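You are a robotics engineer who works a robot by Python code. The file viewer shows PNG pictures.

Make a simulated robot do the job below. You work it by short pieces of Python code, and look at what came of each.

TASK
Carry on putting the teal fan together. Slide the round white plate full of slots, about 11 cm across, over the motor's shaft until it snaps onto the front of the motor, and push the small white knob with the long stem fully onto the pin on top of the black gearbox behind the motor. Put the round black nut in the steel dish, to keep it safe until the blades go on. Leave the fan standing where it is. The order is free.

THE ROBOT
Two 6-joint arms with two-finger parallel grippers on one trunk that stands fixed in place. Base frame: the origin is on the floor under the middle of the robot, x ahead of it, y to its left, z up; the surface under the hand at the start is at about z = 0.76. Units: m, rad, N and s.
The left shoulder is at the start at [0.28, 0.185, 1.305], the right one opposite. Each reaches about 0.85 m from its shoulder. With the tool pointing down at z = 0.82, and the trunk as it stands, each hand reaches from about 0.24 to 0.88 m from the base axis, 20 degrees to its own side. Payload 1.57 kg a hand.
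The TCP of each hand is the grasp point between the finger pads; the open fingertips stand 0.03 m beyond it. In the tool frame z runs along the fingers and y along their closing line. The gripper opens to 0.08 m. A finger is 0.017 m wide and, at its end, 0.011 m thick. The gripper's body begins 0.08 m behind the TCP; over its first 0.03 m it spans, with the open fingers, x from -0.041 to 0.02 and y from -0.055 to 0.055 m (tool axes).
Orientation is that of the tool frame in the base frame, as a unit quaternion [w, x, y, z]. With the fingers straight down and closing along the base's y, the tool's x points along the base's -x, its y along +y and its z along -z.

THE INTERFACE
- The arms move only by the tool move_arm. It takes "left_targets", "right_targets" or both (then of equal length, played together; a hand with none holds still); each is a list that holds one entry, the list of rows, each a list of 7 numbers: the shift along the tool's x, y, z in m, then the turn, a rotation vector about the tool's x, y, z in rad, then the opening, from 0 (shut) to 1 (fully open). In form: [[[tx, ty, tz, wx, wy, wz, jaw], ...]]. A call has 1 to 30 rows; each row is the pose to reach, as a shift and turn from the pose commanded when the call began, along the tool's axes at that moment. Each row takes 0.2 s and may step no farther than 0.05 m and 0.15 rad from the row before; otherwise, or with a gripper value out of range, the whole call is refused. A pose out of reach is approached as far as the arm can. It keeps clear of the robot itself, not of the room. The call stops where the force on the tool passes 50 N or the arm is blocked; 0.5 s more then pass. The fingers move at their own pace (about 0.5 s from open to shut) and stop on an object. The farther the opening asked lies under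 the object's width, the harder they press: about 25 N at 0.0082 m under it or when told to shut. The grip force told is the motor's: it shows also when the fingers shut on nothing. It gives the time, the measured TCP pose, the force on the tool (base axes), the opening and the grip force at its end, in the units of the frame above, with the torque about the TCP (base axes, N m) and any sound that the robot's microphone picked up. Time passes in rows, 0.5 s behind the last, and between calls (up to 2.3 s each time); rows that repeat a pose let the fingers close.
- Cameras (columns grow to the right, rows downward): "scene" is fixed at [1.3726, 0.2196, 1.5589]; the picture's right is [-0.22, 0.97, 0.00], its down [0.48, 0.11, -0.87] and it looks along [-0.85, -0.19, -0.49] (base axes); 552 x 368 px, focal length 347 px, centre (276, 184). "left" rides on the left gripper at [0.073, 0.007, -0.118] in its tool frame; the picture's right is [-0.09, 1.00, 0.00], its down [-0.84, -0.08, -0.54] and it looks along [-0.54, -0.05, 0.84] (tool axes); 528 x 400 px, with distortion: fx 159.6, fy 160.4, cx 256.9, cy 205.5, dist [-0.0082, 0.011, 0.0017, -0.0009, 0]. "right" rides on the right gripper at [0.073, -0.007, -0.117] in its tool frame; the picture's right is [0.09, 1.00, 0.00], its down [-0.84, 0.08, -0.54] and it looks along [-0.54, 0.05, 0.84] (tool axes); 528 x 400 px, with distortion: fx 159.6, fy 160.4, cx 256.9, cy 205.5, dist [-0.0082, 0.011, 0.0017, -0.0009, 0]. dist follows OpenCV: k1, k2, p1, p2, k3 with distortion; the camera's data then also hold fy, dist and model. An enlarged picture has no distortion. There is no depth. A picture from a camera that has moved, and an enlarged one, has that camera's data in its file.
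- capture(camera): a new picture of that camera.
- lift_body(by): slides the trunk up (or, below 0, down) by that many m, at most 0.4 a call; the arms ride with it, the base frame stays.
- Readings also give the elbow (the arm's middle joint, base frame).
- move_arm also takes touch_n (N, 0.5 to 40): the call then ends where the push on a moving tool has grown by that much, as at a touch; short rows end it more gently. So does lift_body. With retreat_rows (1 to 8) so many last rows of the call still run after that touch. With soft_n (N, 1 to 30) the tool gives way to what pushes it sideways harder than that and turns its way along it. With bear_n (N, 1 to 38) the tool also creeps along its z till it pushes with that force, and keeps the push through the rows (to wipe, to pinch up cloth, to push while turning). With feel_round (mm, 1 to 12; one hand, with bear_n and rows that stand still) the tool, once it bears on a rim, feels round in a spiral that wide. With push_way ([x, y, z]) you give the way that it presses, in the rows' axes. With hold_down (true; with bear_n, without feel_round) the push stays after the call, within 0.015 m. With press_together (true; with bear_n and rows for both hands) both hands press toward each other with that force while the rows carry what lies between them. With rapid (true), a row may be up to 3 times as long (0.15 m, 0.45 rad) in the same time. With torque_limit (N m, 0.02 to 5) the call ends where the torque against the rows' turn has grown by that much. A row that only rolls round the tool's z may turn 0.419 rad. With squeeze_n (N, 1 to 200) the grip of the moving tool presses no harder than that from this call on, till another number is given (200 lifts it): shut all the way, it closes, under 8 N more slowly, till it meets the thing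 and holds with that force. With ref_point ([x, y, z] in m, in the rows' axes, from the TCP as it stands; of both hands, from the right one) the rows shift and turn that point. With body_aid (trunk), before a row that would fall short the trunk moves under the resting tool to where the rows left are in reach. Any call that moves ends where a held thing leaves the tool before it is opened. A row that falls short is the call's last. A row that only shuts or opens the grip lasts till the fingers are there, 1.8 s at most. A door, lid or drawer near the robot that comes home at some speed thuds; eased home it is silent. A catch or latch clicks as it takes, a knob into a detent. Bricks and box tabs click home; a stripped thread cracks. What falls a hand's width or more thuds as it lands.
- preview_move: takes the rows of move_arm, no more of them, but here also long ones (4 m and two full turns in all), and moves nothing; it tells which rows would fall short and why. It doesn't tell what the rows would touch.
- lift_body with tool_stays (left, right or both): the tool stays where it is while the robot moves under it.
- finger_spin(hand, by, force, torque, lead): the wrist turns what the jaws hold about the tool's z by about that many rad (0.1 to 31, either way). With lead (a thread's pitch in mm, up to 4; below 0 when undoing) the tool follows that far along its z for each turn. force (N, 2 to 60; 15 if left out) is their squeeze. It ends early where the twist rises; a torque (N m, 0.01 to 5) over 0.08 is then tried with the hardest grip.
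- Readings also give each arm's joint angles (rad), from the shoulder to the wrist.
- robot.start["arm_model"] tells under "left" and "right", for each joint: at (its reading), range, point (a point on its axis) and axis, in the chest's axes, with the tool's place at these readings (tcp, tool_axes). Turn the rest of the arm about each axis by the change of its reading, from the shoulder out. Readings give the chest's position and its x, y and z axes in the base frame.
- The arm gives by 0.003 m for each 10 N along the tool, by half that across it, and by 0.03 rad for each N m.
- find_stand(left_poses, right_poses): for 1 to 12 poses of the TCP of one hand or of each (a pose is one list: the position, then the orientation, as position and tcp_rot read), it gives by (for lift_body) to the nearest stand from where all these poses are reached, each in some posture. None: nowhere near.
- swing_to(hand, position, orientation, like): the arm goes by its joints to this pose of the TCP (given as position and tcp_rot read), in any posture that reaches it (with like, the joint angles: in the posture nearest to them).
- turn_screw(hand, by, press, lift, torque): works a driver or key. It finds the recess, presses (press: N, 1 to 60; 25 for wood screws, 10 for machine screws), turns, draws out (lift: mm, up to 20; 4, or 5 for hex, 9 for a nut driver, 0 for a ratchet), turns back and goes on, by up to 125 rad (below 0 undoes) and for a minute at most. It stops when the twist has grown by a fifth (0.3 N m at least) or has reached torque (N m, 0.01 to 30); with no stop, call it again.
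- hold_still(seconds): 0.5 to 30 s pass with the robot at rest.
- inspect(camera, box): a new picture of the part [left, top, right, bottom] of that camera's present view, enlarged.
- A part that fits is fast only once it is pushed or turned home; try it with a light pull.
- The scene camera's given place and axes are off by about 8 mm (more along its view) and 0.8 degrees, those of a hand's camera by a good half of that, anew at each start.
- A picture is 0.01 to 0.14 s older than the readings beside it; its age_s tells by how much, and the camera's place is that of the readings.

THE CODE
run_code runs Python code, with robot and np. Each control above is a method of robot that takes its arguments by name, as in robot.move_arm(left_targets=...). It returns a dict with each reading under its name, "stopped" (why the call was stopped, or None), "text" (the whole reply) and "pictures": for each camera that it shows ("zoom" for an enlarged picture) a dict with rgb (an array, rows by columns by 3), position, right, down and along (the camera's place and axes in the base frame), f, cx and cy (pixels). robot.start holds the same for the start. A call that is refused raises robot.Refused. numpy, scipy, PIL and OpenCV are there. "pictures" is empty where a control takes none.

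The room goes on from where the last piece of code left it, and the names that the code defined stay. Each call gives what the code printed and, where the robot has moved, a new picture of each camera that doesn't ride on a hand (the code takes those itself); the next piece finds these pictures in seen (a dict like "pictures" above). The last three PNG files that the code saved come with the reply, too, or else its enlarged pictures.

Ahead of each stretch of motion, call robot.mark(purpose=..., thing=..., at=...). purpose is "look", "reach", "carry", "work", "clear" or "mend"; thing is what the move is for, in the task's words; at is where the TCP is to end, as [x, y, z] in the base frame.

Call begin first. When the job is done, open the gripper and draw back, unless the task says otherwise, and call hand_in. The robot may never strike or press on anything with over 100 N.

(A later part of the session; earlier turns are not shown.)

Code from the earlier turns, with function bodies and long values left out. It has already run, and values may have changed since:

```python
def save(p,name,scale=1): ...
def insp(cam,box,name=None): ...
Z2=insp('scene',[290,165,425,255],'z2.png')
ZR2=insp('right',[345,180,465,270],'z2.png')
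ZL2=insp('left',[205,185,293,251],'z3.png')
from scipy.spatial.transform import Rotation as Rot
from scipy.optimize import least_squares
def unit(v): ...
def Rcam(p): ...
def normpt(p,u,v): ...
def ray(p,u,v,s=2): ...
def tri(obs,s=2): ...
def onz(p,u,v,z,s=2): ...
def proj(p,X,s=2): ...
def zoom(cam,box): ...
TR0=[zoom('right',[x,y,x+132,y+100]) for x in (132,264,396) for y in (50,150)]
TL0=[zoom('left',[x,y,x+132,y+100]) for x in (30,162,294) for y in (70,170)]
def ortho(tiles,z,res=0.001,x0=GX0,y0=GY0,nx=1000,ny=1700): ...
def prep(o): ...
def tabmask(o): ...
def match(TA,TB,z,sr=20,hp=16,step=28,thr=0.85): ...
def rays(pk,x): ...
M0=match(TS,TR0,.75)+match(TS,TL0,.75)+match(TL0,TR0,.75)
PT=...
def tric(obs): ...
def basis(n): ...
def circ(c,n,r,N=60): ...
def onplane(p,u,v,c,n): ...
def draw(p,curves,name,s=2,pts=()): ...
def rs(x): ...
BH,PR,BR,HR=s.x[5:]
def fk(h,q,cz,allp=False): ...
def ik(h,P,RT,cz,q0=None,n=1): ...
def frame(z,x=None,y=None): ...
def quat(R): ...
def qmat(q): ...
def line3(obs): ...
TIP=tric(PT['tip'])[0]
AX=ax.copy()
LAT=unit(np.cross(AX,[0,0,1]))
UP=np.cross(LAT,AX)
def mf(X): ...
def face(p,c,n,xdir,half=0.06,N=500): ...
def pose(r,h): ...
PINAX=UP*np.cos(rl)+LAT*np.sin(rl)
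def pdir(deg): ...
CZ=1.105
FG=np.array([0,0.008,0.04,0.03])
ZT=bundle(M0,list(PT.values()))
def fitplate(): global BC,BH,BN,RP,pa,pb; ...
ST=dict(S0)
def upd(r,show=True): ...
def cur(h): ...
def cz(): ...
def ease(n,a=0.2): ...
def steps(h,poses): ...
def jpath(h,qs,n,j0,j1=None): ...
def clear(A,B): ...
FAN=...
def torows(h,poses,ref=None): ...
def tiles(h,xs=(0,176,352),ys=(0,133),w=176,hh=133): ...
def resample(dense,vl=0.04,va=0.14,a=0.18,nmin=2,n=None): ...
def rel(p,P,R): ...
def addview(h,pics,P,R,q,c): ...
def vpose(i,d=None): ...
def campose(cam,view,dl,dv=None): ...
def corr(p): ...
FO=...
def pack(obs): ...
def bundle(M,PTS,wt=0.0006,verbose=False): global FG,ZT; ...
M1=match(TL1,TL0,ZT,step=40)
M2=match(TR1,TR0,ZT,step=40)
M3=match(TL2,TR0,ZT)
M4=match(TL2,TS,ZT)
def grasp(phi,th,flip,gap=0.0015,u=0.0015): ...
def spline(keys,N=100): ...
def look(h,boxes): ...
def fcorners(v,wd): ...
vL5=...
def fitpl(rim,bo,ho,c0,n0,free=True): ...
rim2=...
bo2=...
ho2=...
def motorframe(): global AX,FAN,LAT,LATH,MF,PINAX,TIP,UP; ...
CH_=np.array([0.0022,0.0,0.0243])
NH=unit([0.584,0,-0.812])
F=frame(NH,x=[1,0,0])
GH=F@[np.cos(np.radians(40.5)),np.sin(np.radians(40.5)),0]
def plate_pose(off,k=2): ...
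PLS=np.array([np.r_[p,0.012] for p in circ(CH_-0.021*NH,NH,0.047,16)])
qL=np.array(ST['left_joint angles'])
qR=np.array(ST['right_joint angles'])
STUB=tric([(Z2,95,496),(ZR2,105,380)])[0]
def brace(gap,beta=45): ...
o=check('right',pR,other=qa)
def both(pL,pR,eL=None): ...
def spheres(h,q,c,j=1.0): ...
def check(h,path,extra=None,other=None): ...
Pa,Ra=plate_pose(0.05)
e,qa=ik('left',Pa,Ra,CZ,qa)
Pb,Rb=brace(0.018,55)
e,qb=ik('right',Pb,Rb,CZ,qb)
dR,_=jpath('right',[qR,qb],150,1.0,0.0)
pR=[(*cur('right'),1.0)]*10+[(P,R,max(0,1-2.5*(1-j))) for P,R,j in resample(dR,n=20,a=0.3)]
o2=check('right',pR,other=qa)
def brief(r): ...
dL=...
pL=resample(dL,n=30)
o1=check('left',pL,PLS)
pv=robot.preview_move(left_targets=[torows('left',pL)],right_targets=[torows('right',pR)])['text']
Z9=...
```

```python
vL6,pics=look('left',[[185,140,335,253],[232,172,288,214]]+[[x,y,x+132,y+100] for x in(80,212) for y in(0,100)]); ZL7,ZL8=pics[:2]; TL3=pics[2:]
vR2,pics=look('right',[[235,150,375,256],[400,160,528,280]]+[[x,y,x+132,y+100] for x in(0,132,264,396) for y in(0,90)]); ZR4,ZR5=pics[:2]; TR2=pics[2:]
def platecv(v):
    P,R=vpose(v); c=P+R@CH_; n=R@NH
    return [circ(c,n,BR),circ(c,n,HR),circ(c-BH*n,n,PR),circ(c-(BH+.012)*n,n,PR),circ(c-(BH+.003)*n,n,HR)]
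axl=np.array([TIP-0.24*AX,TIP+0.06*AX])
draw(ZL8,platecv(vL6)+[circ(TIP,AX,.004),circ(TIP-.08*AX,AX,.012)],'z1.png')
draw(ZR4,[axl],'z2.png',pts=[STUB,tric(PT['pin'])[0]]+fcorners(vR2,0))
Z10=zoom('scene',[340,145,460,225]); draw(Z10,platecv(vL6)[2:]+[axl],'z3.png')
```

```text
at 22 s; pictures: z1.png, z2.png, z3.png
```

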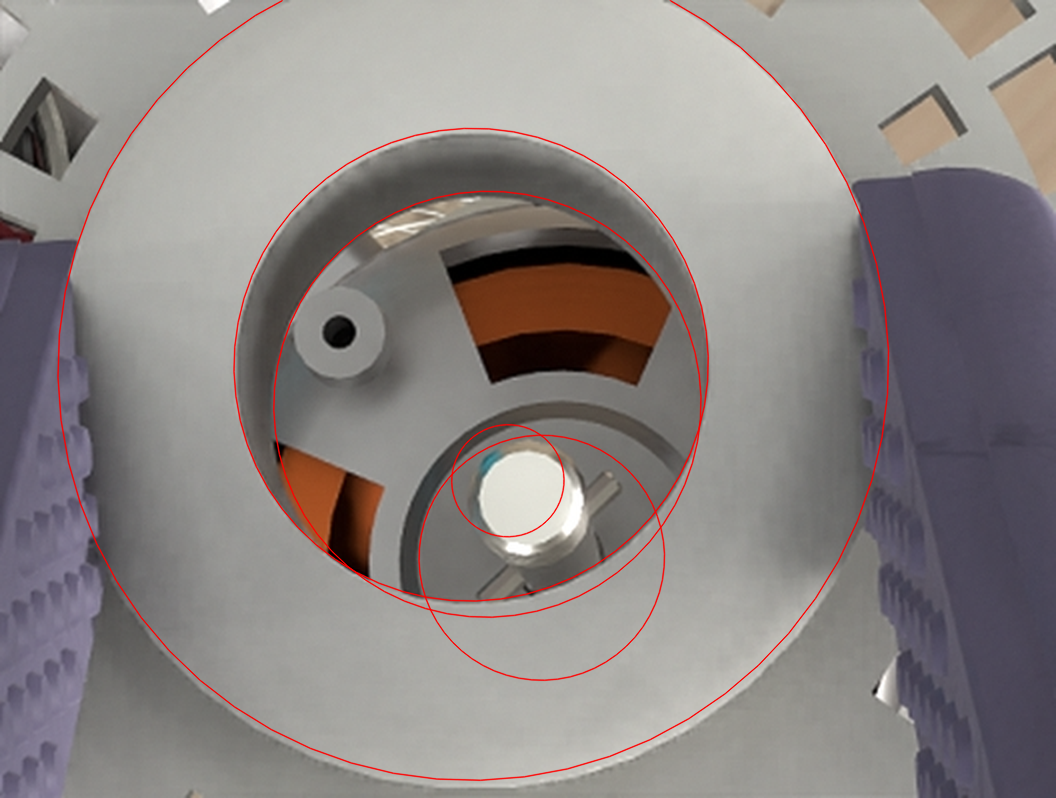

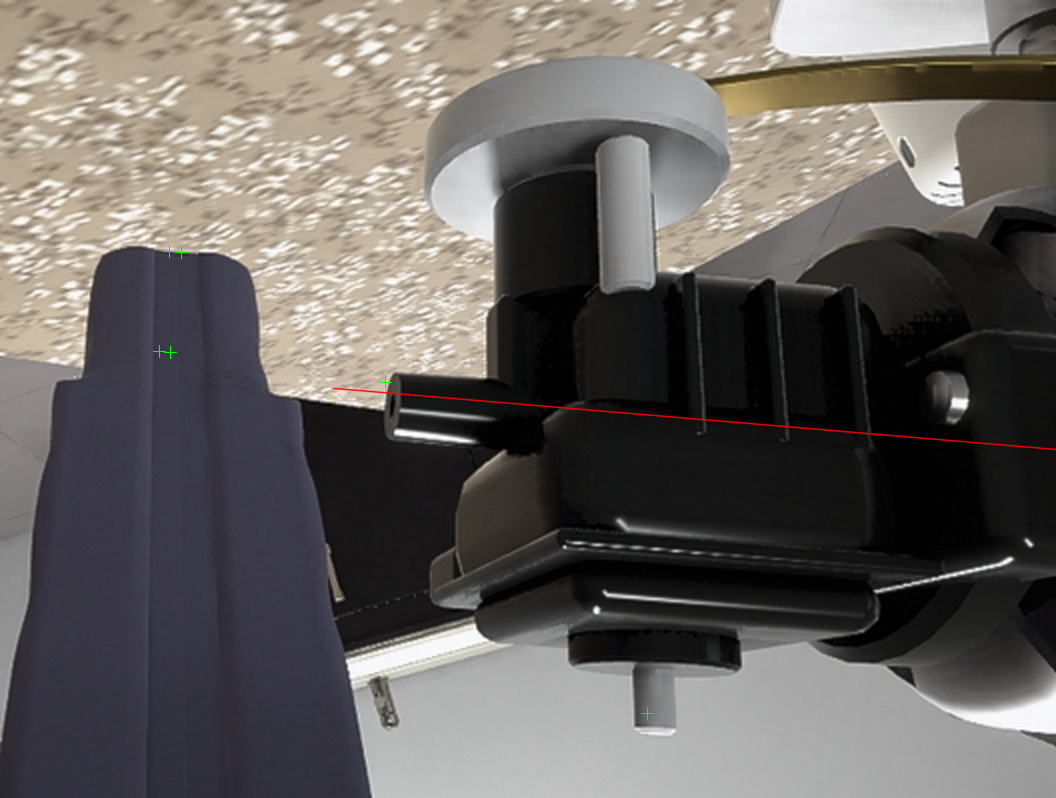

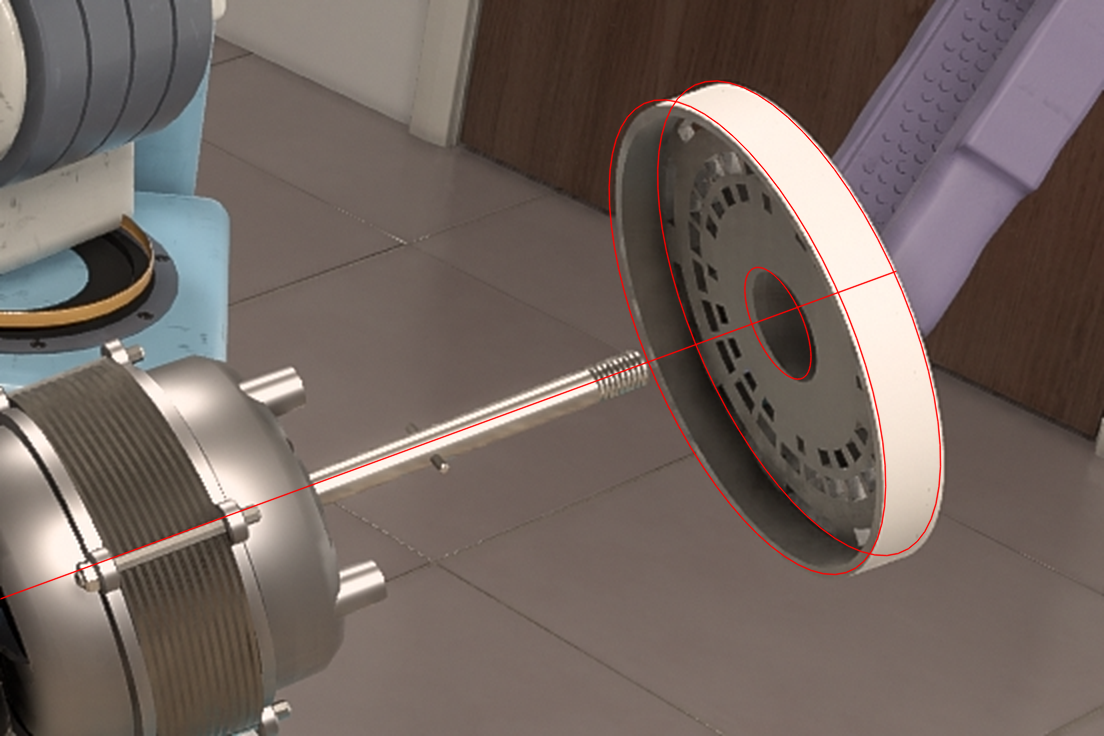

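```python
pp=tric(PT['post2'])[0]
cand=[(534,326),(632,312),(674,491),(577,521)]
for uv in cand: print(uv,proj(corr(ZL8),onplane(ZL2,*uv,pp,AX)))
PT['tip']=[(Z2,983,165),(ZR2,948,340),(ZL2,910,342),(ZL8,525,495)]
PT['pin']=PT['pin'][:3]+[(ZR4,655,732)]
PT['stub']=[(Z2,95,496),(ZR2,107,380),(ZR4,392,405)]
PT['post4']=[(ZL2,632,312),(ZL8,339,332)]
PT['post3']=[(ZR2,657,293),(ZL2,534,326)]
M5=match(TL3,TL0,ZT);M6=match(TR2,TL0,ZT)+match(TR2,TR0,ZT); print(len(M5),len(M6))
MM=M0[::2]+M1[::2]+M2[::2]+M3+M4+M5+M6[::2]
FO.append((Z9,117,597,vR2,-0.0016,-1,1))
bundle(MM,list(PT.values()))
for k,o in PT.items(): print(k,*tric(o))
```

```text
(534, 326) [317.2551 778.1115]
(632, 312) [325.6453 330.2583]
(674, 491) [777.2059 322.5144]
(577, 521) [769.4995 782.9317]
170 399
n 1429 med 0.00018 pts rms 0.00023 fing max 0.00039 z 0.7593 0.0007 finger [-0.0002  0.0079  0.0408  0.0307] [0.0003 0.0001 0.0001 0.0006]
scene [ 0.0013 -0.0072  0.01    0.0065 -0.0089  0.0054] [0.0007 0.0007 0.0007 0.0003 0.0007 0.0004]
left [-0.0002 -0.0026 -0.0096 -0.0064 -0.0015 -0.0093] [0.0002 0.0004 0.0006 0.0008 0.0008 0.0009]
right [-0.0009 -0.0014 -0.0053  0.0028  0.0031 -0.0017] [0.0002 0.0004 0.0006 0.0009 0.001  0.0009]
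0 left [ 0.3  0.1 -0.4  0.1  0.3  0.7]
1 right [ 0.2 -0.2  0.3  0.3 -0.   0.8]
2 left [-0.2 -0.4  0.5  0.1  0.2  0.4]
3 right [-0.   0.5  0.   0.6 -0.1  0.3]
4 left [-0.1  0.   0.4  0.6 -0.1 -0.7]
5 left [-0.  0.  0.  0.  0.  0.]
6 left [-0.  0. -0.  0. -0.  0.]
7 left [-0.  0.  0.  0.  0. -0.]
8 left [-0.1  0.2 -0.1 -0.8  0.6 -0.8]
9 right [ 0.  -0.2 -0.8 -0.   0.7 -0.9]
tip [0.7086 0.3384 1.2159] [0.0007 0.0007 0.0011 0.0002]
pin [0.7951 0.1567 1.197 ] [0.0003 0.0004 0.0004 0.0002]
knob [0.5444 0.0639 0.7898] [0.0002 0.0002]
nut [0.8127 0.0066 0.781 ] [0.0005 0.0005]
boss [ 0.8208 -0.2235  0.8525] [0.0002 0.0003 0.0003 0.    ]
xpin [0.7349 0.2973 1.2014] [0.0002 0.0004 0.0004]
post2 [0.7455 0.2641 1.2234] [0.0003 0.0003 0.0001]
post1 [0.7669 0.2843 1.1903] [0.0003 0.0003]
stub [0.7993 0.1352 1.1481] [0.0001 0.0005 0.0005]
post4 [0.7327 0.2768 1.1636] [0. 0.]
post3 [0.7103 0.2571 1.1983] [0.0002 0.0002]
at 22 s; pictures: none, as the robot has not moved
```

```python
SL=[(Z2,(690,269),(983,165)),(ZR2,(642,354),(948,340)),(ZL2,(603,411),(910,342))]
motorframe()
TIP=tric([(Z2,983,165),(ZL8,525,495),(ZL8,525,495)])[0]; print(TIP,AX)
pp=tric(PT['post2'])[0]
posts=np.array([tric(PT[k])[0] for k in('post1','post2','post3','post4')]); print([mf(x) for x in posts]); PC=posts.mean(0); print('post centre',mf(PC))
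U,S,Vt=np.linalg.svd(posts-PC); print('post normal',Vt[2]*np.sign(Vt[2][1]),unit(TIP-PC))
print('roll',[round(float((np.degrees(np.arctan2((x-PC)@LAT,(x-PC)@UP))+45)%90-45),2) for x in posts])
for dep in(.080,.083,.086):
    Q=np.array([mf(onplane(ZL8,u,v,TIP-dep*AX,AX))[1:] for u,v in[(399,560),(420,482),(480,421),(560,400),(630,416),(682,460)]])
    s=least_squares(lambda x:np.linalg.norm(Q-x[:2],axis=1)-x[2],[0,0,15]); print(dep,s.x)
print('stub',mf(tric(PT['stub'])[0]),'pin',mf(tric(PT['pin'])[0]))
P,R=vpose(vL5); c,n=fitpl(rim2,bo2,ho2,P+R@CH_,R@NH); print(R.T@(c-P),R.T@n)
P,R=vpose(vL6)
ho3=[(ZL8,u,v) for u,v in[(237,370),(473,133),(709,370),(473,604),(306,201),(640,201),(640,535),(306,535)]]
sk=[(Z10,u,v) for u,v in[(613,195),(662,102),(760,175),(835,295),(885,480),(835,575),(740,510),(655,370)]]
fr=[(Z10,u,v) for u,v in[(722,83),(830,168),(896,275),(944,455),(930,525)]]
rh=[(Z10,u,v) for u,v in[(751,295),(767,271),(816,355),(800,382)]]
def f(x):
    c=P+R@x[:3]; n=R@unit([x[3],x[4],-0.812])
    g=lambda obs,h,r:[np.linalg.norm(onplane(*o,c-h*n,n)-(c-h*n))-r for o in obs]
    return np.r_[3*np.array(g(ho3,0,x[6])),g(sk,x[5],.055),g(fr,.0158,.055),g(rh,.0185,x[6])]
s=least_squares(f,np.r_[CH_,NH[:2],.0275,.013],x_scale=0.01); print(s.x,np.std(s.fun),unit([s.x[3],s.x[4],-0.812]))
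```

```text
[0.7086 0.3389 1.2159] [-0.3811  0.8814  0.2791]
[array([-77.4449,  31.829 ,  -4.0806]), array([-77.8859,   4.1329,  30.4858]), array([-77.646 , -30.9547,   4.2996]), array([-78.5524,  -2.4958, -31.6103])]
post centre [-77.8823   0.6278  -0.2264]
post normal [-0.3863  0.8823  0.269 ] [-0.3882  0.8774  0.2818]
roll [7.04, 6.51, 8.16, 5.68]
0.08 [ 1.0713 -0.9415 15.5621]
0.083 [ 1.1482 -1.1693 15.7209]
0.086 [ 1.2252 -1.3971 15.8798]
stub [-233.0392    2.4207   -2.8769] pin [-198.8439    7.1045   38.107 ]
[ 0.813  -0.2275  0.9531  0.0028  0.0007  0.0161  0.0551  0.023   0.013 ] 0.0006384495417133284
[ 0.0033 -0.0003  0.0209] [ 0.5824 -0.0023 -0.8129]
[0.0027 0.0001 0.0212 0.5808 0.0136 0.0284 0.013 ] 0.0006661484974380106 [ 0.5817  0.0136 -0.8133]
at 22 s; pictures: none, as the robot has not moved
```

```python
CH_=np.array([0.0027,0.0001,0.0212]); NH=unit([0.582,0.006,-0.813])
F=frame(NH,x=[1,0,0]); GH=F@[np.cos(np.radians(40.5)),np.sin(np.radians(40.5)),0]
AX=unit([-0.387,0.878,0.281]); LAT=unit(np.cross(AX,[0,0,1])); UP=np.cross(LAT,AX); MF=np.array([AX,LAT,UP]); rl=np.radians(6.9)
PINAX=UP*np.cos(rl)+LAT*np.sin(rl); LATH=np.cross(AX,PINAX)
STUB=tric(PT['stub'])[0]; PIN=tric(PT['pin'])[0]
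refL=vpose(vL6); refR=vpose(vR2)
print(mf(refL[0]+refL[1]@CH_),MF@(refL[1]@NH))
def lin(keys,N=40):
    out=[]
    for (P0,R0,j0),(P1,R1,j1) in zip(keys[:-1],keys[1:]):
        w=Rot.from_matrix(R0.T@R1).as_rotvec()
        out+=[(P0+(P1-P0)*t,R0@Rot.from_rotvec(w*t).as_matrix(),j0+(j1-j0)*t) for t in np.linspace(0,1,N,endpoint=False)]
    return out+[keys[-1]]
pL=resample(lin([(*refL,0),(*plate_pose(0.025),0),(*plate_pose(-0.052),0)]),n=14,a=0.3)
pR=resample(lin([(*refR,0),(*brace(0.001,55),0)]),n=14,a=0.3)
robot.mark(purpose='work',thing='round white plate full of slots',at=[float(v) for v in plate_pose(-0.06)[0]])
brief(robot.move_arm(left_targets=[torows('left',pL,refL)],right_targets=[torows('right',pR,refR)],touch_n=4))
vL7,(ZL9,)=look('left',[[232,172,288,214]])
vR3,(ZR6,)=look('right',[[235,150,375,256]])
draw(ZL9,platecv(vL7)+[circ(TIP,AX,.004),circ(TIP-.07*AX,AX,.004)],'z1.png')
draw(ZR6,[],'z2.png',pts=[STUB,PIN])
Z11=zoom('scene',[280,155,430,255]); draw(Z11,platecv(vL7)[2:4],'z3.png',pts=[STUB,PIN,TIP])
```

```text
[50.6837  0.5714 -2.0751] [0.9999 0.0055 0.0093]
clock: 26.9
left_position: [0.7165, 0.3009, 1.2186]
left_tcp_rot: [0.392, 0.635, 0.665, 0.03]
left_wrist_force: [0.6, 0.1, -0.4]
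left_wrist_torque: [-0.01, 0.01, -0.01]
left_width: 0.0422
left_grip_force: 25.3
left_joint angles: [0.614, 0.169, 0.0, 1.695, 0.857, 1.176, -2.443]
right_position: [0.7977, 0.1166, 1.1618]
right_tcp_rot: [0.263, -0.153, 0.932, 0.196]
right_wrist_force: [-0.7, 0.1, 0.2]
right_wrist_torque: [0.0, -0.01, -0.01]
right_width: 0.0
right_grip_force: 19.3
right_joint angles: [-0.447, 0.456, 0.0, 1.398, 0.349, 0.681, -0.08]
left joints allow a turn about the tool's z of: [0.524, -5.411]
right joints allow a turn about the tool's z of: [2.967, -2.793]
at 27 s; pictures: scene, z1.png, z2.png, z3.png
```

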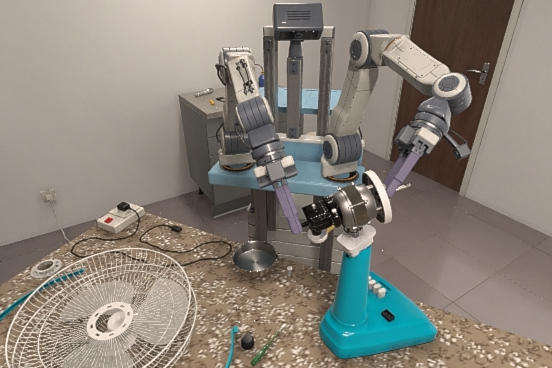

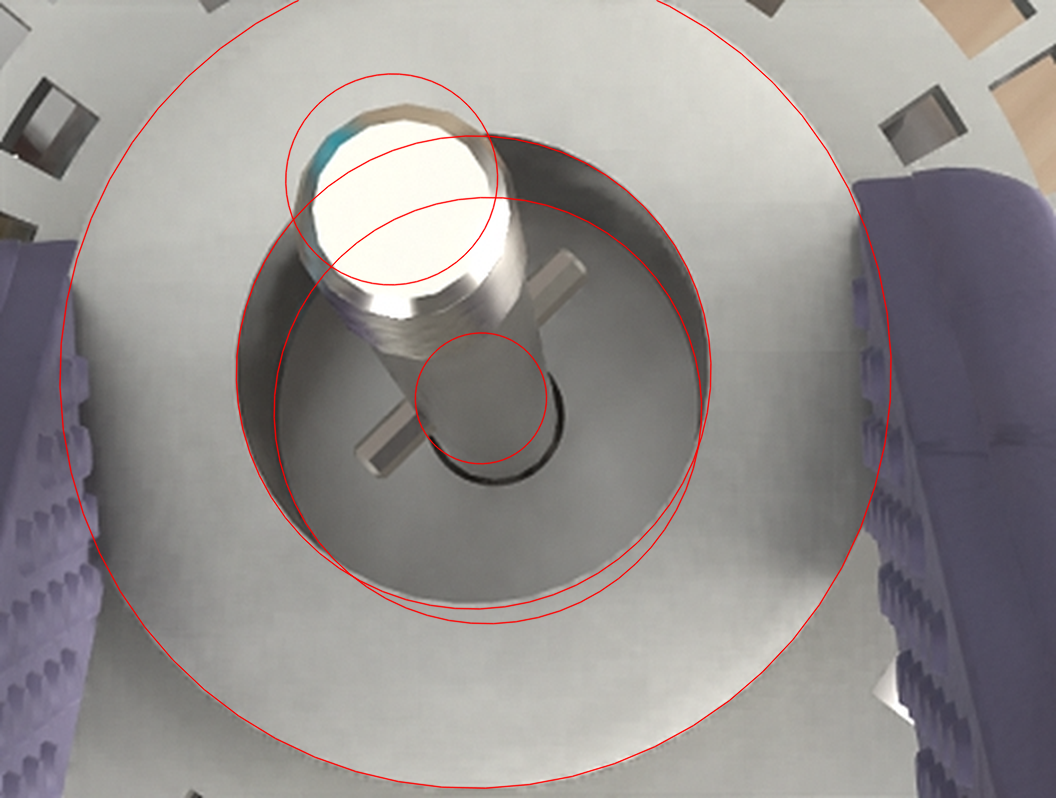

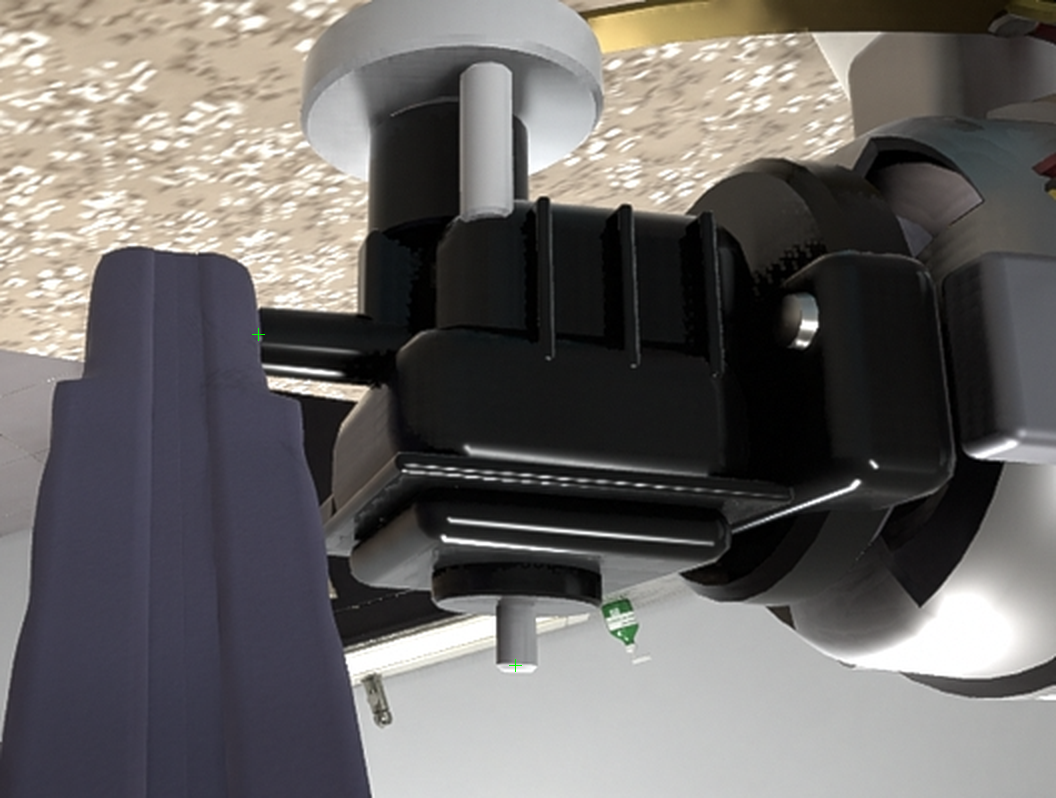

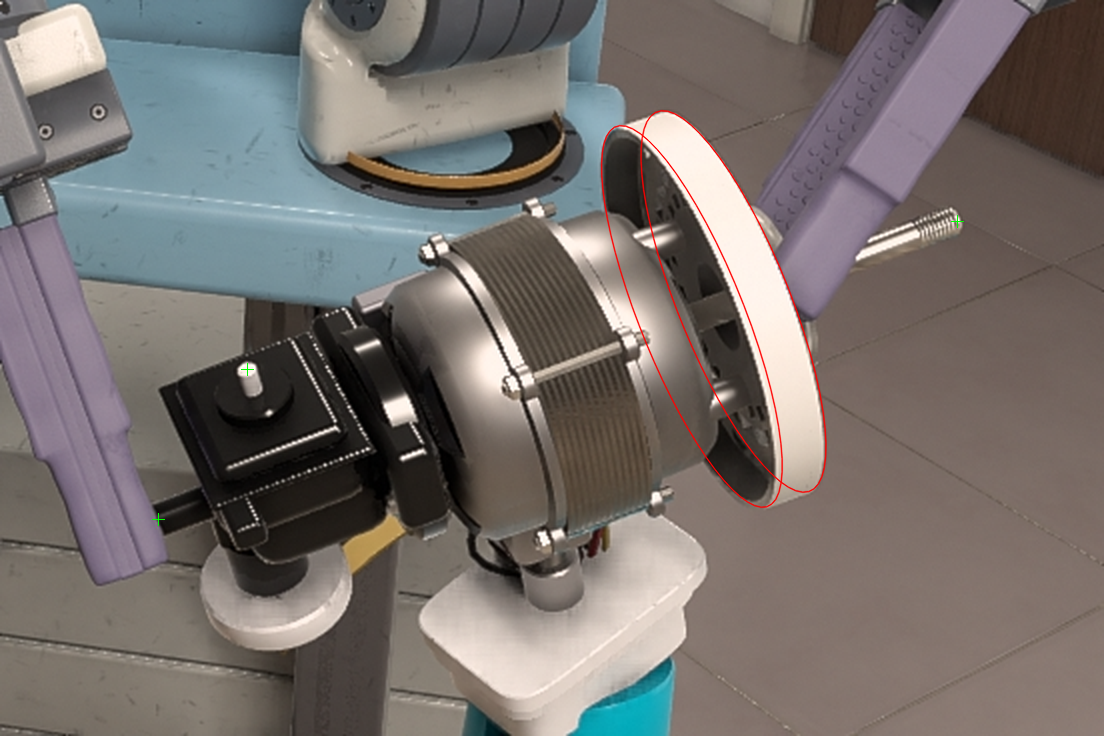

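```python
P,R=vpose(vL7); c=P+R@CH_; n=R@NH
b=onplane(ZL9,494,415,TIP-.081*AX,AX); t=onplane(ZL9,410,208,TIP,AX)
print(mf(c),mf(b),mf(t),MF@n)
off=b-c; off-=AX*(off@AX); print(off)
pL=[(P+off*min(1,(k+1)/2)-AX*d,R,0) for k,d in enumerate([.002,.004]+list(np.arange(.005,.0171,.001)))]
brief(robot.move_arm(left_targets=[torows('left',pL,(P,R))],touch_n=16))
vL8,(ZL10,)=look('left',[[232,172,288,214]])
P,R=vpose(vL8); print(mf(P+R@CH_),MF@np.array(ST['left_wrist_force']),MF@np.array(ST['right_wrist_force']))
draw(ZL10,platecv(vL8),'z1.png')
Z12=zoom('scene',[280,155,430,255]); draw(Z12,platecv(vL8)[2:4],'z3.png',pts=[STUB,PIN,TIP])
```

```text
[-51.3963  -0.0979   0.8635] [-81.       0.3861   0.0249] [ 0.     -0.1189  1.2946] [1.     0.0029 0.0008]
[ 0.0003  0.0004 -0.0008]
clock: 30.1
left_position: [0.7215, 0.289, 1.2159]
left_tcp_rot: [0.39, 0.635, 0.666, 0.032]
left_wrist_force: [-2.7, 9.2, 6.3]
left_wrist_torque: [0.12, 0.13, 0.01]
left_width: 0.0417
left_grip_force: 25.0
left_joint angles: [0.579, 0.162, 0.0, 1.709, 0.855, 1.14, -2.426]
right_position: [0.797, 0.115, 1.1607]
right_tcp_rot: [0.264, -0.152, 0.932, 0.194]
right_wrist_force: [2.8, -4.7, -0.2]
right_wrist_torque: [-0.09, -0.02, -0.05]
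right_width: 0.0
right_grip_force: 18.9
right_joint angles: [-0.445, 0.456, 0.0, 1.398, 0.346, 0.681, -0.079]
left joints allow a turn about the tool's z of: [0.524, -5.411]
heard: snap
[-63.9121   0.2956   2.0918] [10.8949  1.24    3.3739] [-5.2674  0.6665  1.3342]
at 30 s; pictures: scene, z1.png, z3.png
```

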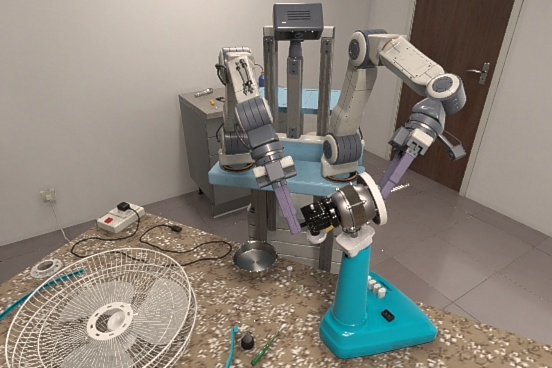

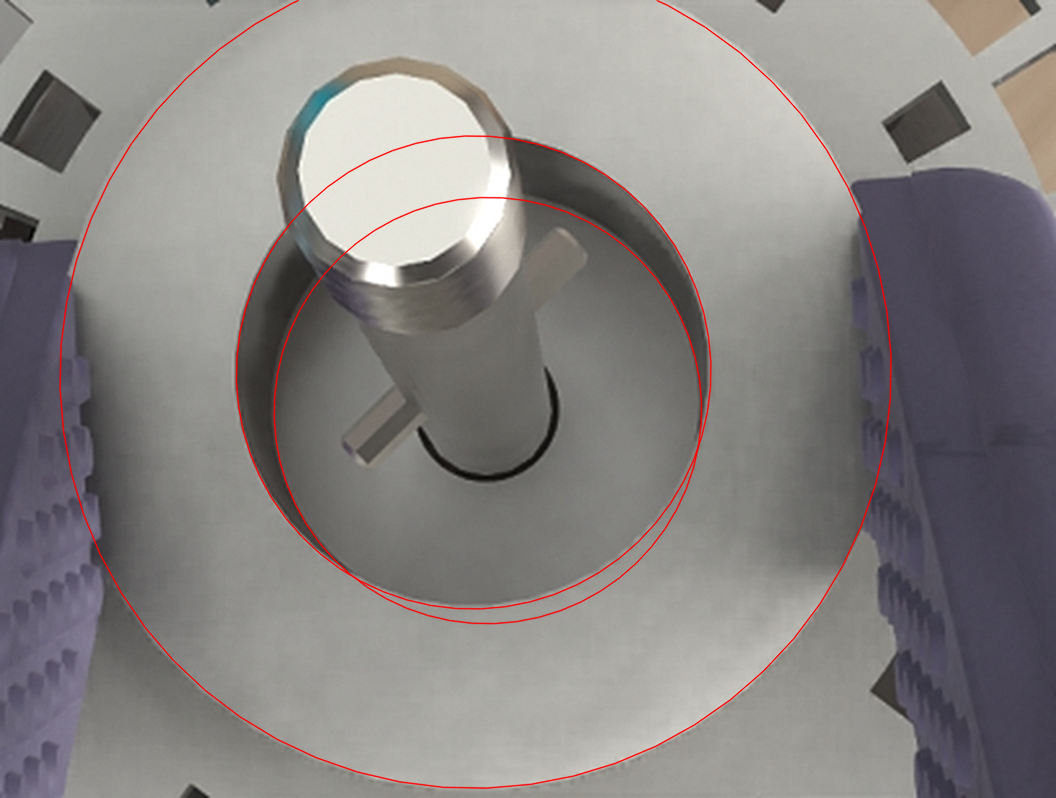

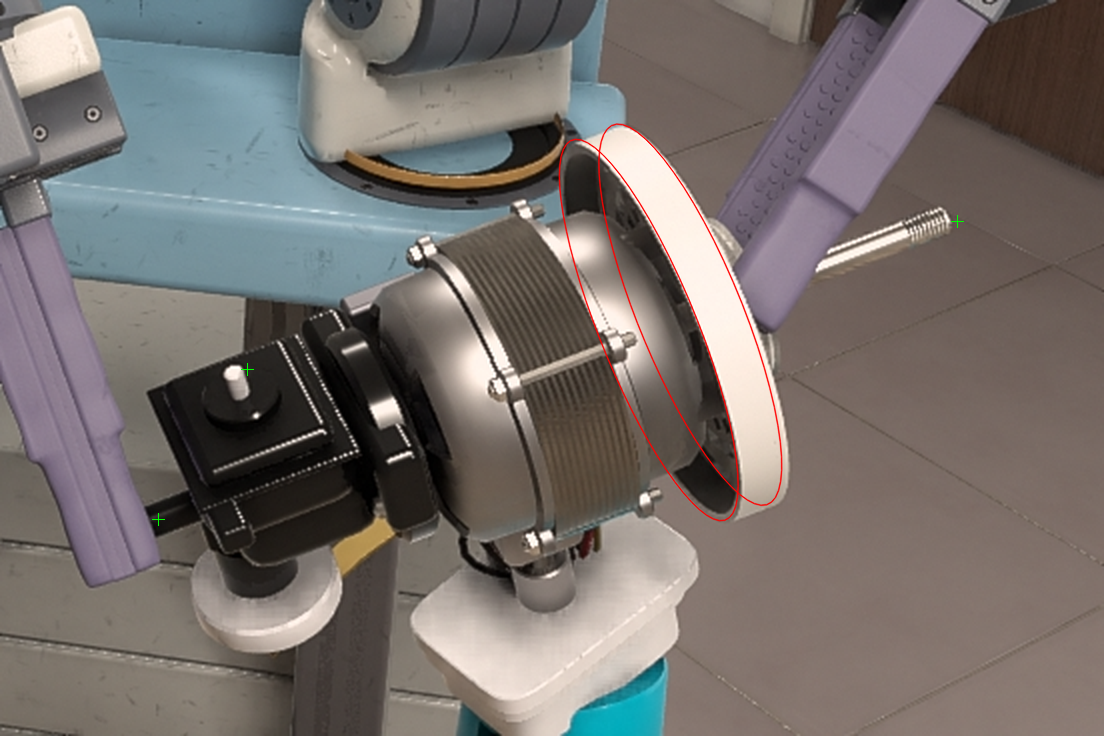

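```python
pL=[(P+AX*d,R,0) for d in [.002,.004,.006,.008,.0095,.0107,.0107]]
brief(robot.move_arm(left_targets=[torows('left',pL,(P,R))]))
vL9,(ZL11,)=look('left',[[232,172,288,214]])
P,R=vpose(vL9); print(mf(P+R@CH_),MF@np.array(ST['left_mean force']),MF@np.array(ST['right_mean force']))
draw(ZL11,platecv(vL9),'z1.png')
Z13=zoom('scene',[280,155,430,255]); draw(Z13,platecv(vL9)[2:4],'z3.png',pts=[STUB,PIN,TIP])
```

```text
clock: 31.7
left_position: [0.7201, 0.2961, 1.2162]
left_tcp_rot: [0.393, 0.635, 0.665, 0.03]
left_wrist_force: [0.3, -0.3, 0.2]
left_wrist_torque: [0.01, 0.01, -0.03]
left_width: 0.0417
left_grip_force: 24.5
left_joint angles: [0.597, 0.171, 0.0, 1.7, 0.859, 1.161, -2.438]
right_position: [0.7975, 0.1171, 1.161]
right_tcp_rot: [0.263, -0.153, 0.932, 0.197]
right_wrist_force: [-0.1, -0.3, -0.5]
right_wrist_torque: [0.01, -0.01, 0.0]
right_width: 0.0
right_grip_force: 18.8
right_joint angles: [-0.447, 0.456, 0.0, 1.398, 0.349, 0.681, -0.08]
left joints allow a turn about the tool's z of: [0.524, -5.411]
heard: pop
[-57.515    1.0341   0.3953] [ 0.0067 -0.0438  1.0817] [-0.2038  0.0461 -0.2738]
at 32 s; pictures: scene, z1.png, z3.png
```

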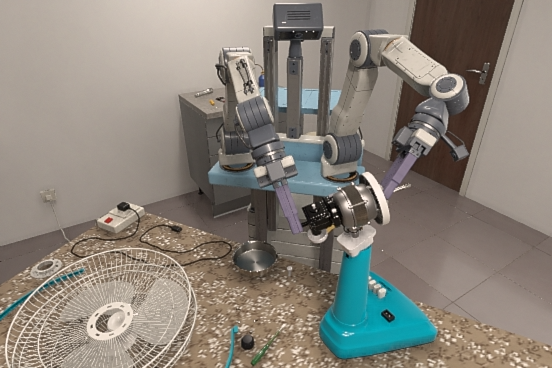

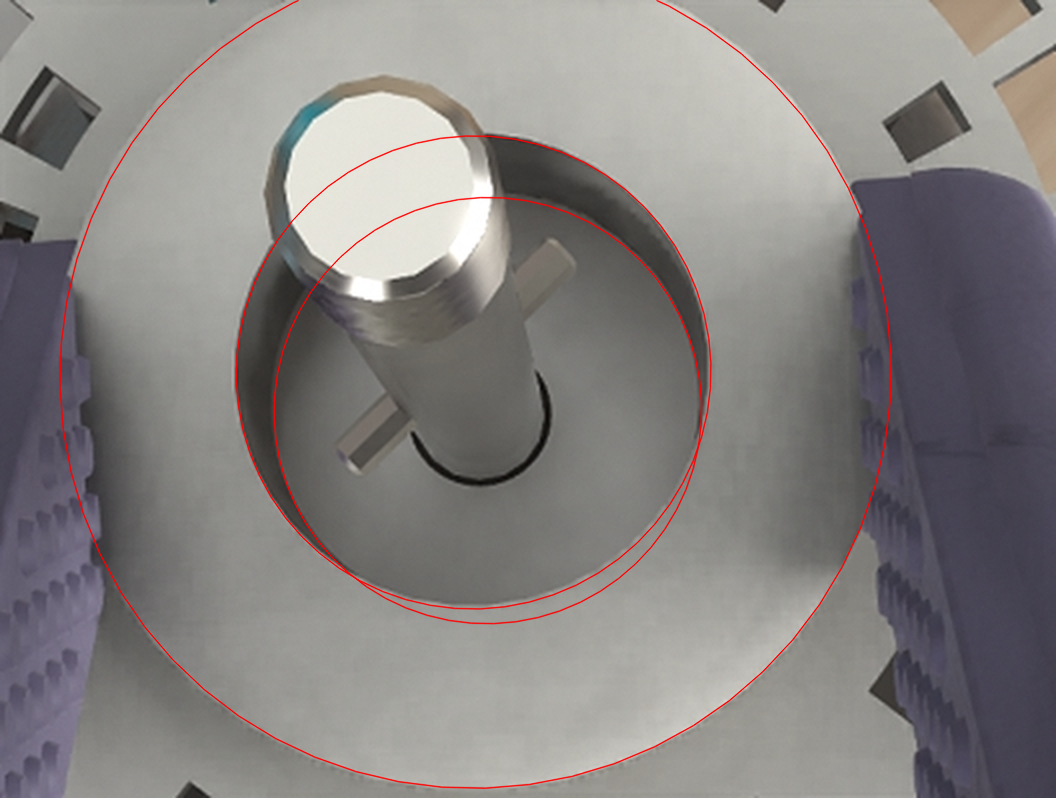

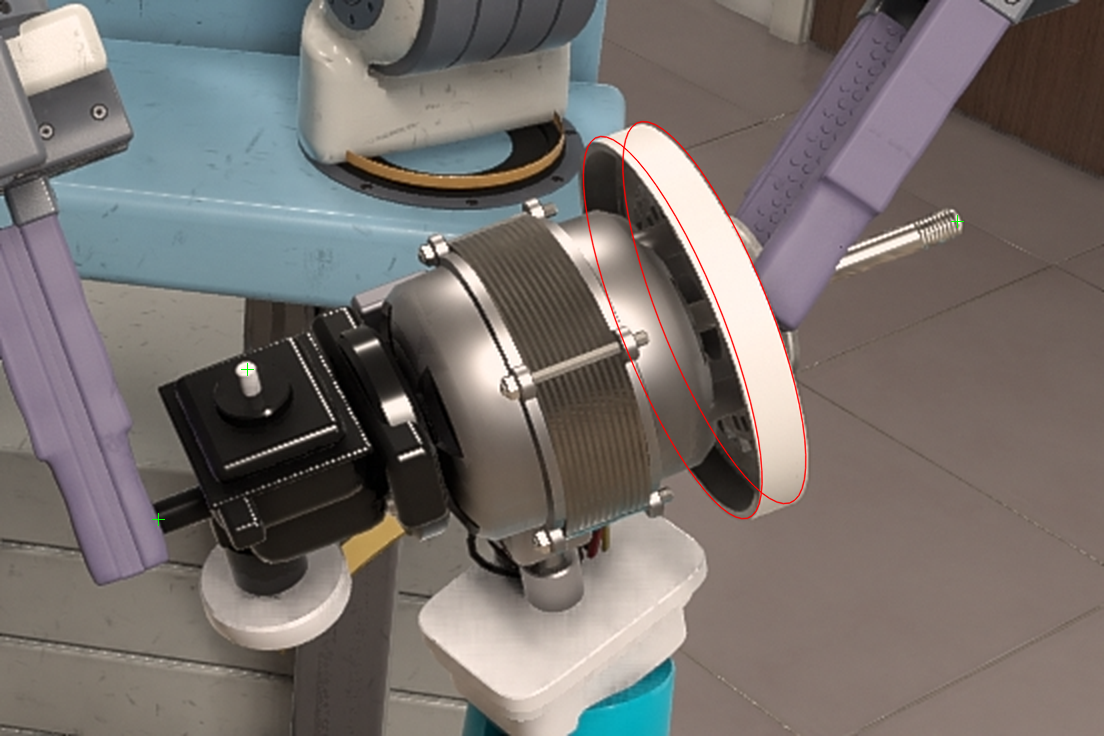

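```python
b1=onplane(ZL11,481,415,TIP-.081*AX,AX); b0=onplane(ZL11,488,409,TIP-.081*AX,AX); off=b1-b0; print(MF@off*1000)
robot.mark(purpose='mend',thing='round white plate full of slots',at=[float(v) for v in plate_pose(-0.06)[0]])
ds=[.003,.008,.012,.013,.012,.008,.004,.001,-.001]+list(-np.arange(.002,.0121,.001))
pL=[(P+off*min(1,(k+1)/3)+AX*d,R,0) for k,d in enumerate(ds)]
brief(robot.move_arm(left_targets=[torows('left',pL,(P,R))],touch_n=18))
vL10,(ZL12,)=look('left',[[232,172,288,214]])
P,R=vpose(vL10); print(mf(P+R@CH_),MF@np.array(ST['left_wrist_force']),MF@np.array(ST['right_wrist_force']))
draw(ZL12,platecv(vL10),'z1.png')
Z14=zoom('scene',[280,155,430,255]); draw(Z14,platecv(vL10)[2:4],'z3.png',pts=[STUB,PIN,TIP])
```

```text
[-0.     -0.5754  0.0268]
clock: 36.0
left_position: [0.7217, 0.2897, 1.2145]
left_tcp_rot: [0.39, 0.635, 0.665, 0.033]
left_wrist_force: [-3.5, 11.0, 9.4]
left_wrist_torque: [0.18, 0.11, 0.0]
left_width: 0.0417
left_grip_force: 24.8
left_joint angles: [0.578, 0.162, 0.0, 1.712, 0.857, 1.136, -2.429]
right_position: [0.7973, 0.1148, 1.16]
right_tcp_rot: [0.263, -0.15, 0.933, 0.193]
right_wrist_force: [2.7, -6.4, -1.7]
right_wrist_torque: [-0.08, -0.07, -0.09]
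right_width: 0.0
right_grip_force: 18.2
right_joint angles: [-0.443, 0.456, 0.0, 1.398, 0.344, 0.681, -0.079]
left joints allow a turn about the tool's z of: [0.524, -5.411]
heard: snap
[-63.9045   0.359    1.3995] [13.6565  1.234   5.7954] [-7.1432 -0.1107  0.3205]
at 36 s; pictures: scene, z1.png, z3.png
```

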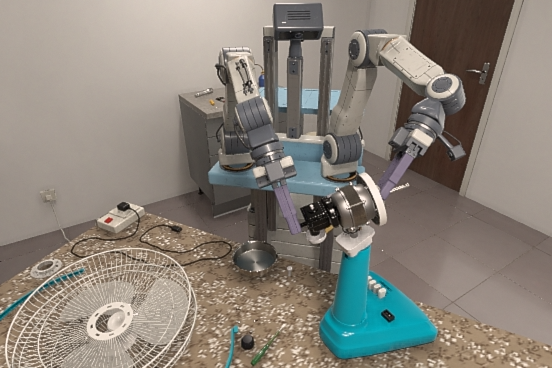

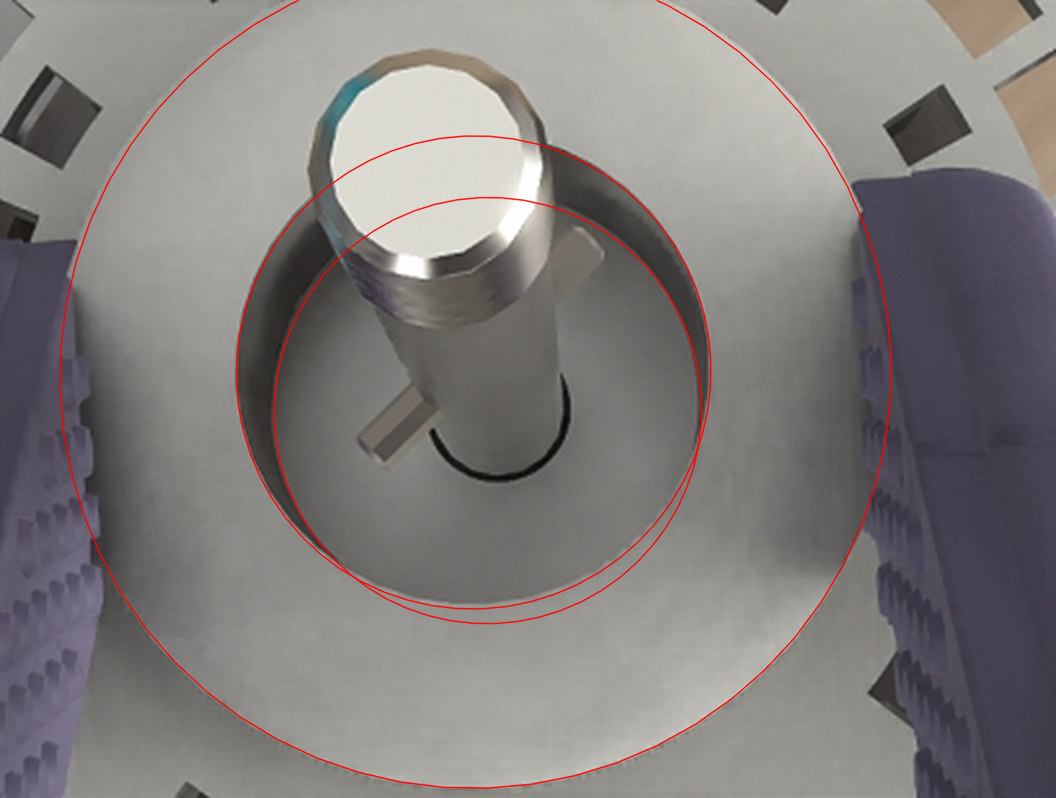

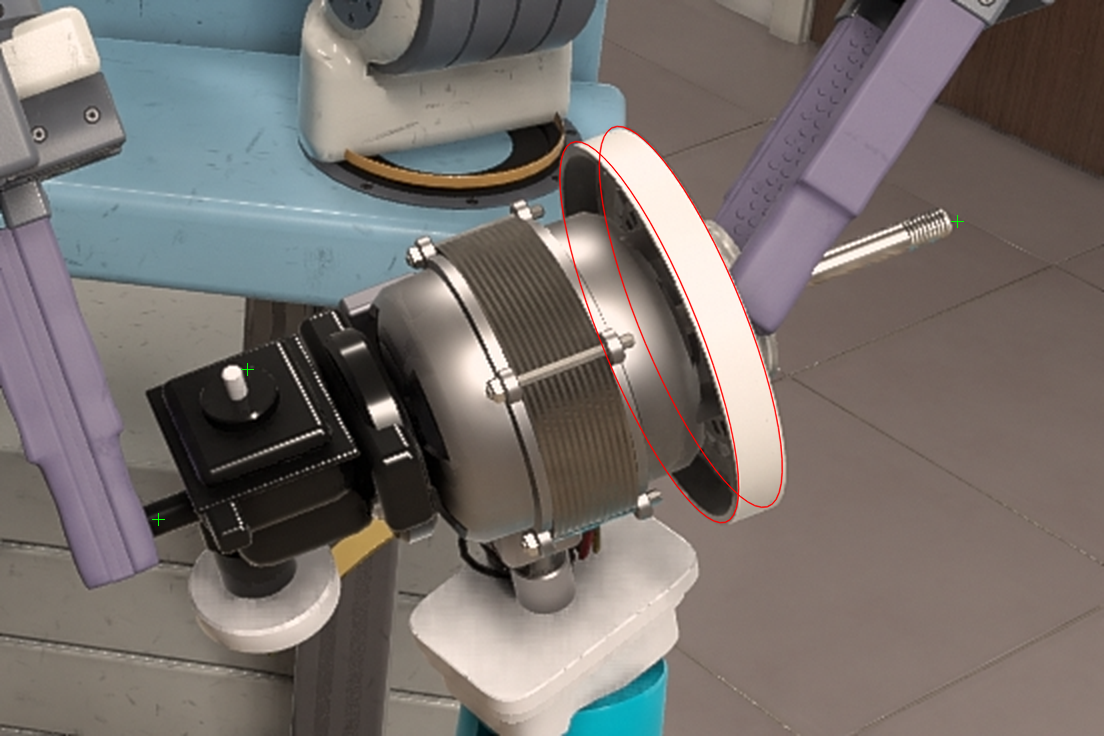

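```python
robot.mark(purpose='work',thing='round white plate full of slots',at=[float(v) for v in plate_pose(-0.06)[0]])
pL=[(P+AX*d,R,0) for d in [.002,.0045,.0065,.008,.008,.008]]
brief(robot.move_arm(left_targets=[torows('left',pL,(P,R))]))
print(MF@np.array(ST['left_mean force']),MF@np.array(ST['left_wrist_force']),MF@np.array(ST['right_mean force']))
vL11,(ZL13,)=look('left',[[232,172,288,214]]); P,R=vpose(vL11); print(mf(P+R@CH_))
draw(ZL13,platecv(vL11),'z1.png')
Z15=zoom('scene',[280,155,430,255]); draw(Z15,[],'z3.png',pts=[STUB,PIN,TIP])
```

```text
clock: 37.2
left_position: [0.7212, 0.2926, 1.2149]
left_tcp_rot: [0.393, 0.633, 0.666, 0.032]
left_wrist_force: [-0.1, 4.0, -0.1]
left_mean force: [0.19, 3.98, -0.11]
left_wrist_torque: [0.07, -0.09, 0.12]
left_width: 0.0417
left_grip_force: 24.8
left_joint angles: [0.59, 0.162, 0.0, 1.714, 0.864, 1.145, -2.438]
right_position: [0.7975, 0.1164, 1.1616]
right_tcp_rot: [0.263, -0.153, 0.932, 0.196]
right_wrist_force: [-0.2, 0.1, -0.7]
right_mean force: [0.02, -0.72, -0.18]
right_wrist_torque: [0.0, -0.02, -0.01]
right_width: 0.0
right_grip_force: 18.7
right_joint angles: [-0.449, 0.456, 0.0, 1.398, 0.349, 0.681, -0.08]
left joints allow a turn about the tool's z of: [0.524, -5.411]
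[ 3.3907  1.7791 -1.1076] [ 3.5233  1.5218 -1.136 ] [-0.6906 -0.2721  0.0147]
[-61.0739   0.8881   0.699 ]
at 37 s; pictures: scene, z1.png, z3.png
```

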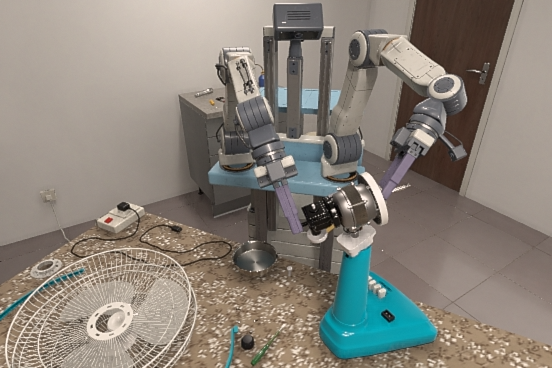

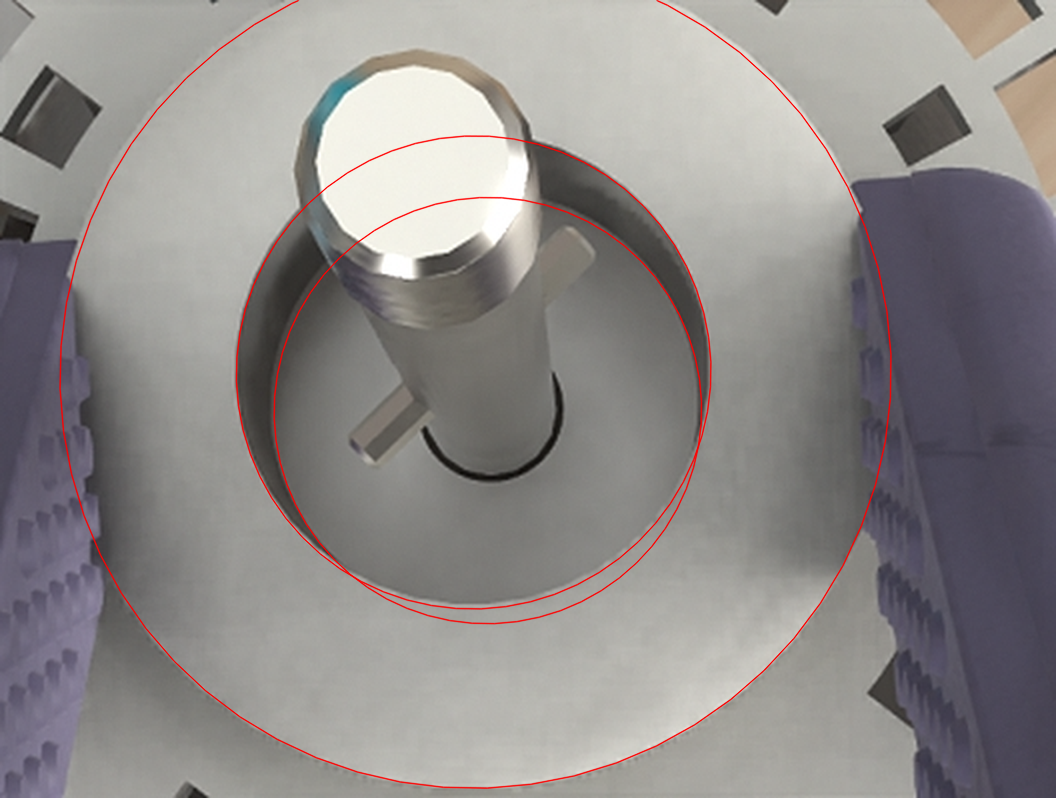

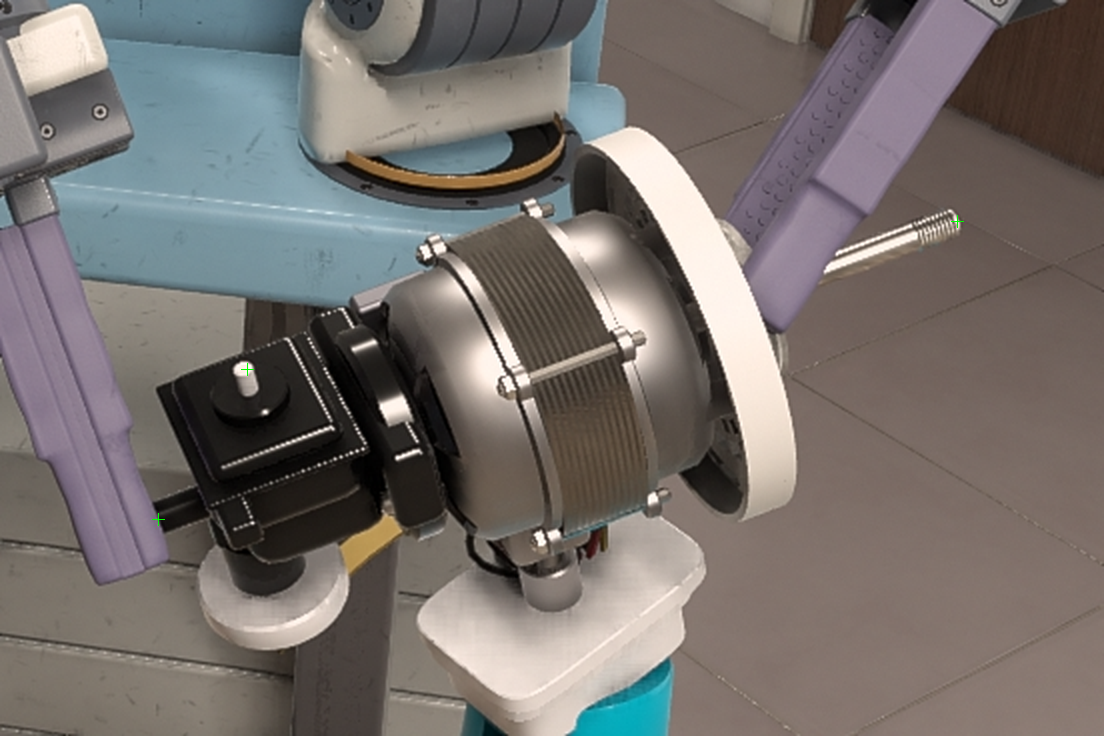

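```python
d=0.0018
for it in range(3):
    pL=[(P+AX*d,R,0)]*3
    r=upd(robot.move_arm(left_targets=[torows('left',pL,(P,R))]),False)
    f=MF@np.array(ST['left_mean force']); print(d,f,ST['left_wrist_torque'],[l for l in r['text'].split('\n') if 'heard' in l])
    if f[0]<-1.0 or 'heard' in r['text']: break
    d=min(0.0006,(f[0]+1.6)/3500)
vL12,(ZL14,)=look('left',[[232,172,288,214]]); P,R=vpose(vL12); print(mf(P+R@CH_))
draw(ZL14,platecv(vL12),'z1.png')
Z16=zoom('scene',[280,155,430,255]); draw(Z16,[],'z3.png',pts=[STUB,PIN,TIP])
```

```text
0.0018 [ 0.4017  2.7301 -0.0239] [0.02, -0.06, 0.14] []
0.0005719050083758454 [-1.2216  2.718   0.4411] [0.03, -0.1, 0.12] []
[-60.3401   0.8049   0.3745]
at 39 s; pictures: scene, z1.png, z3.png
```

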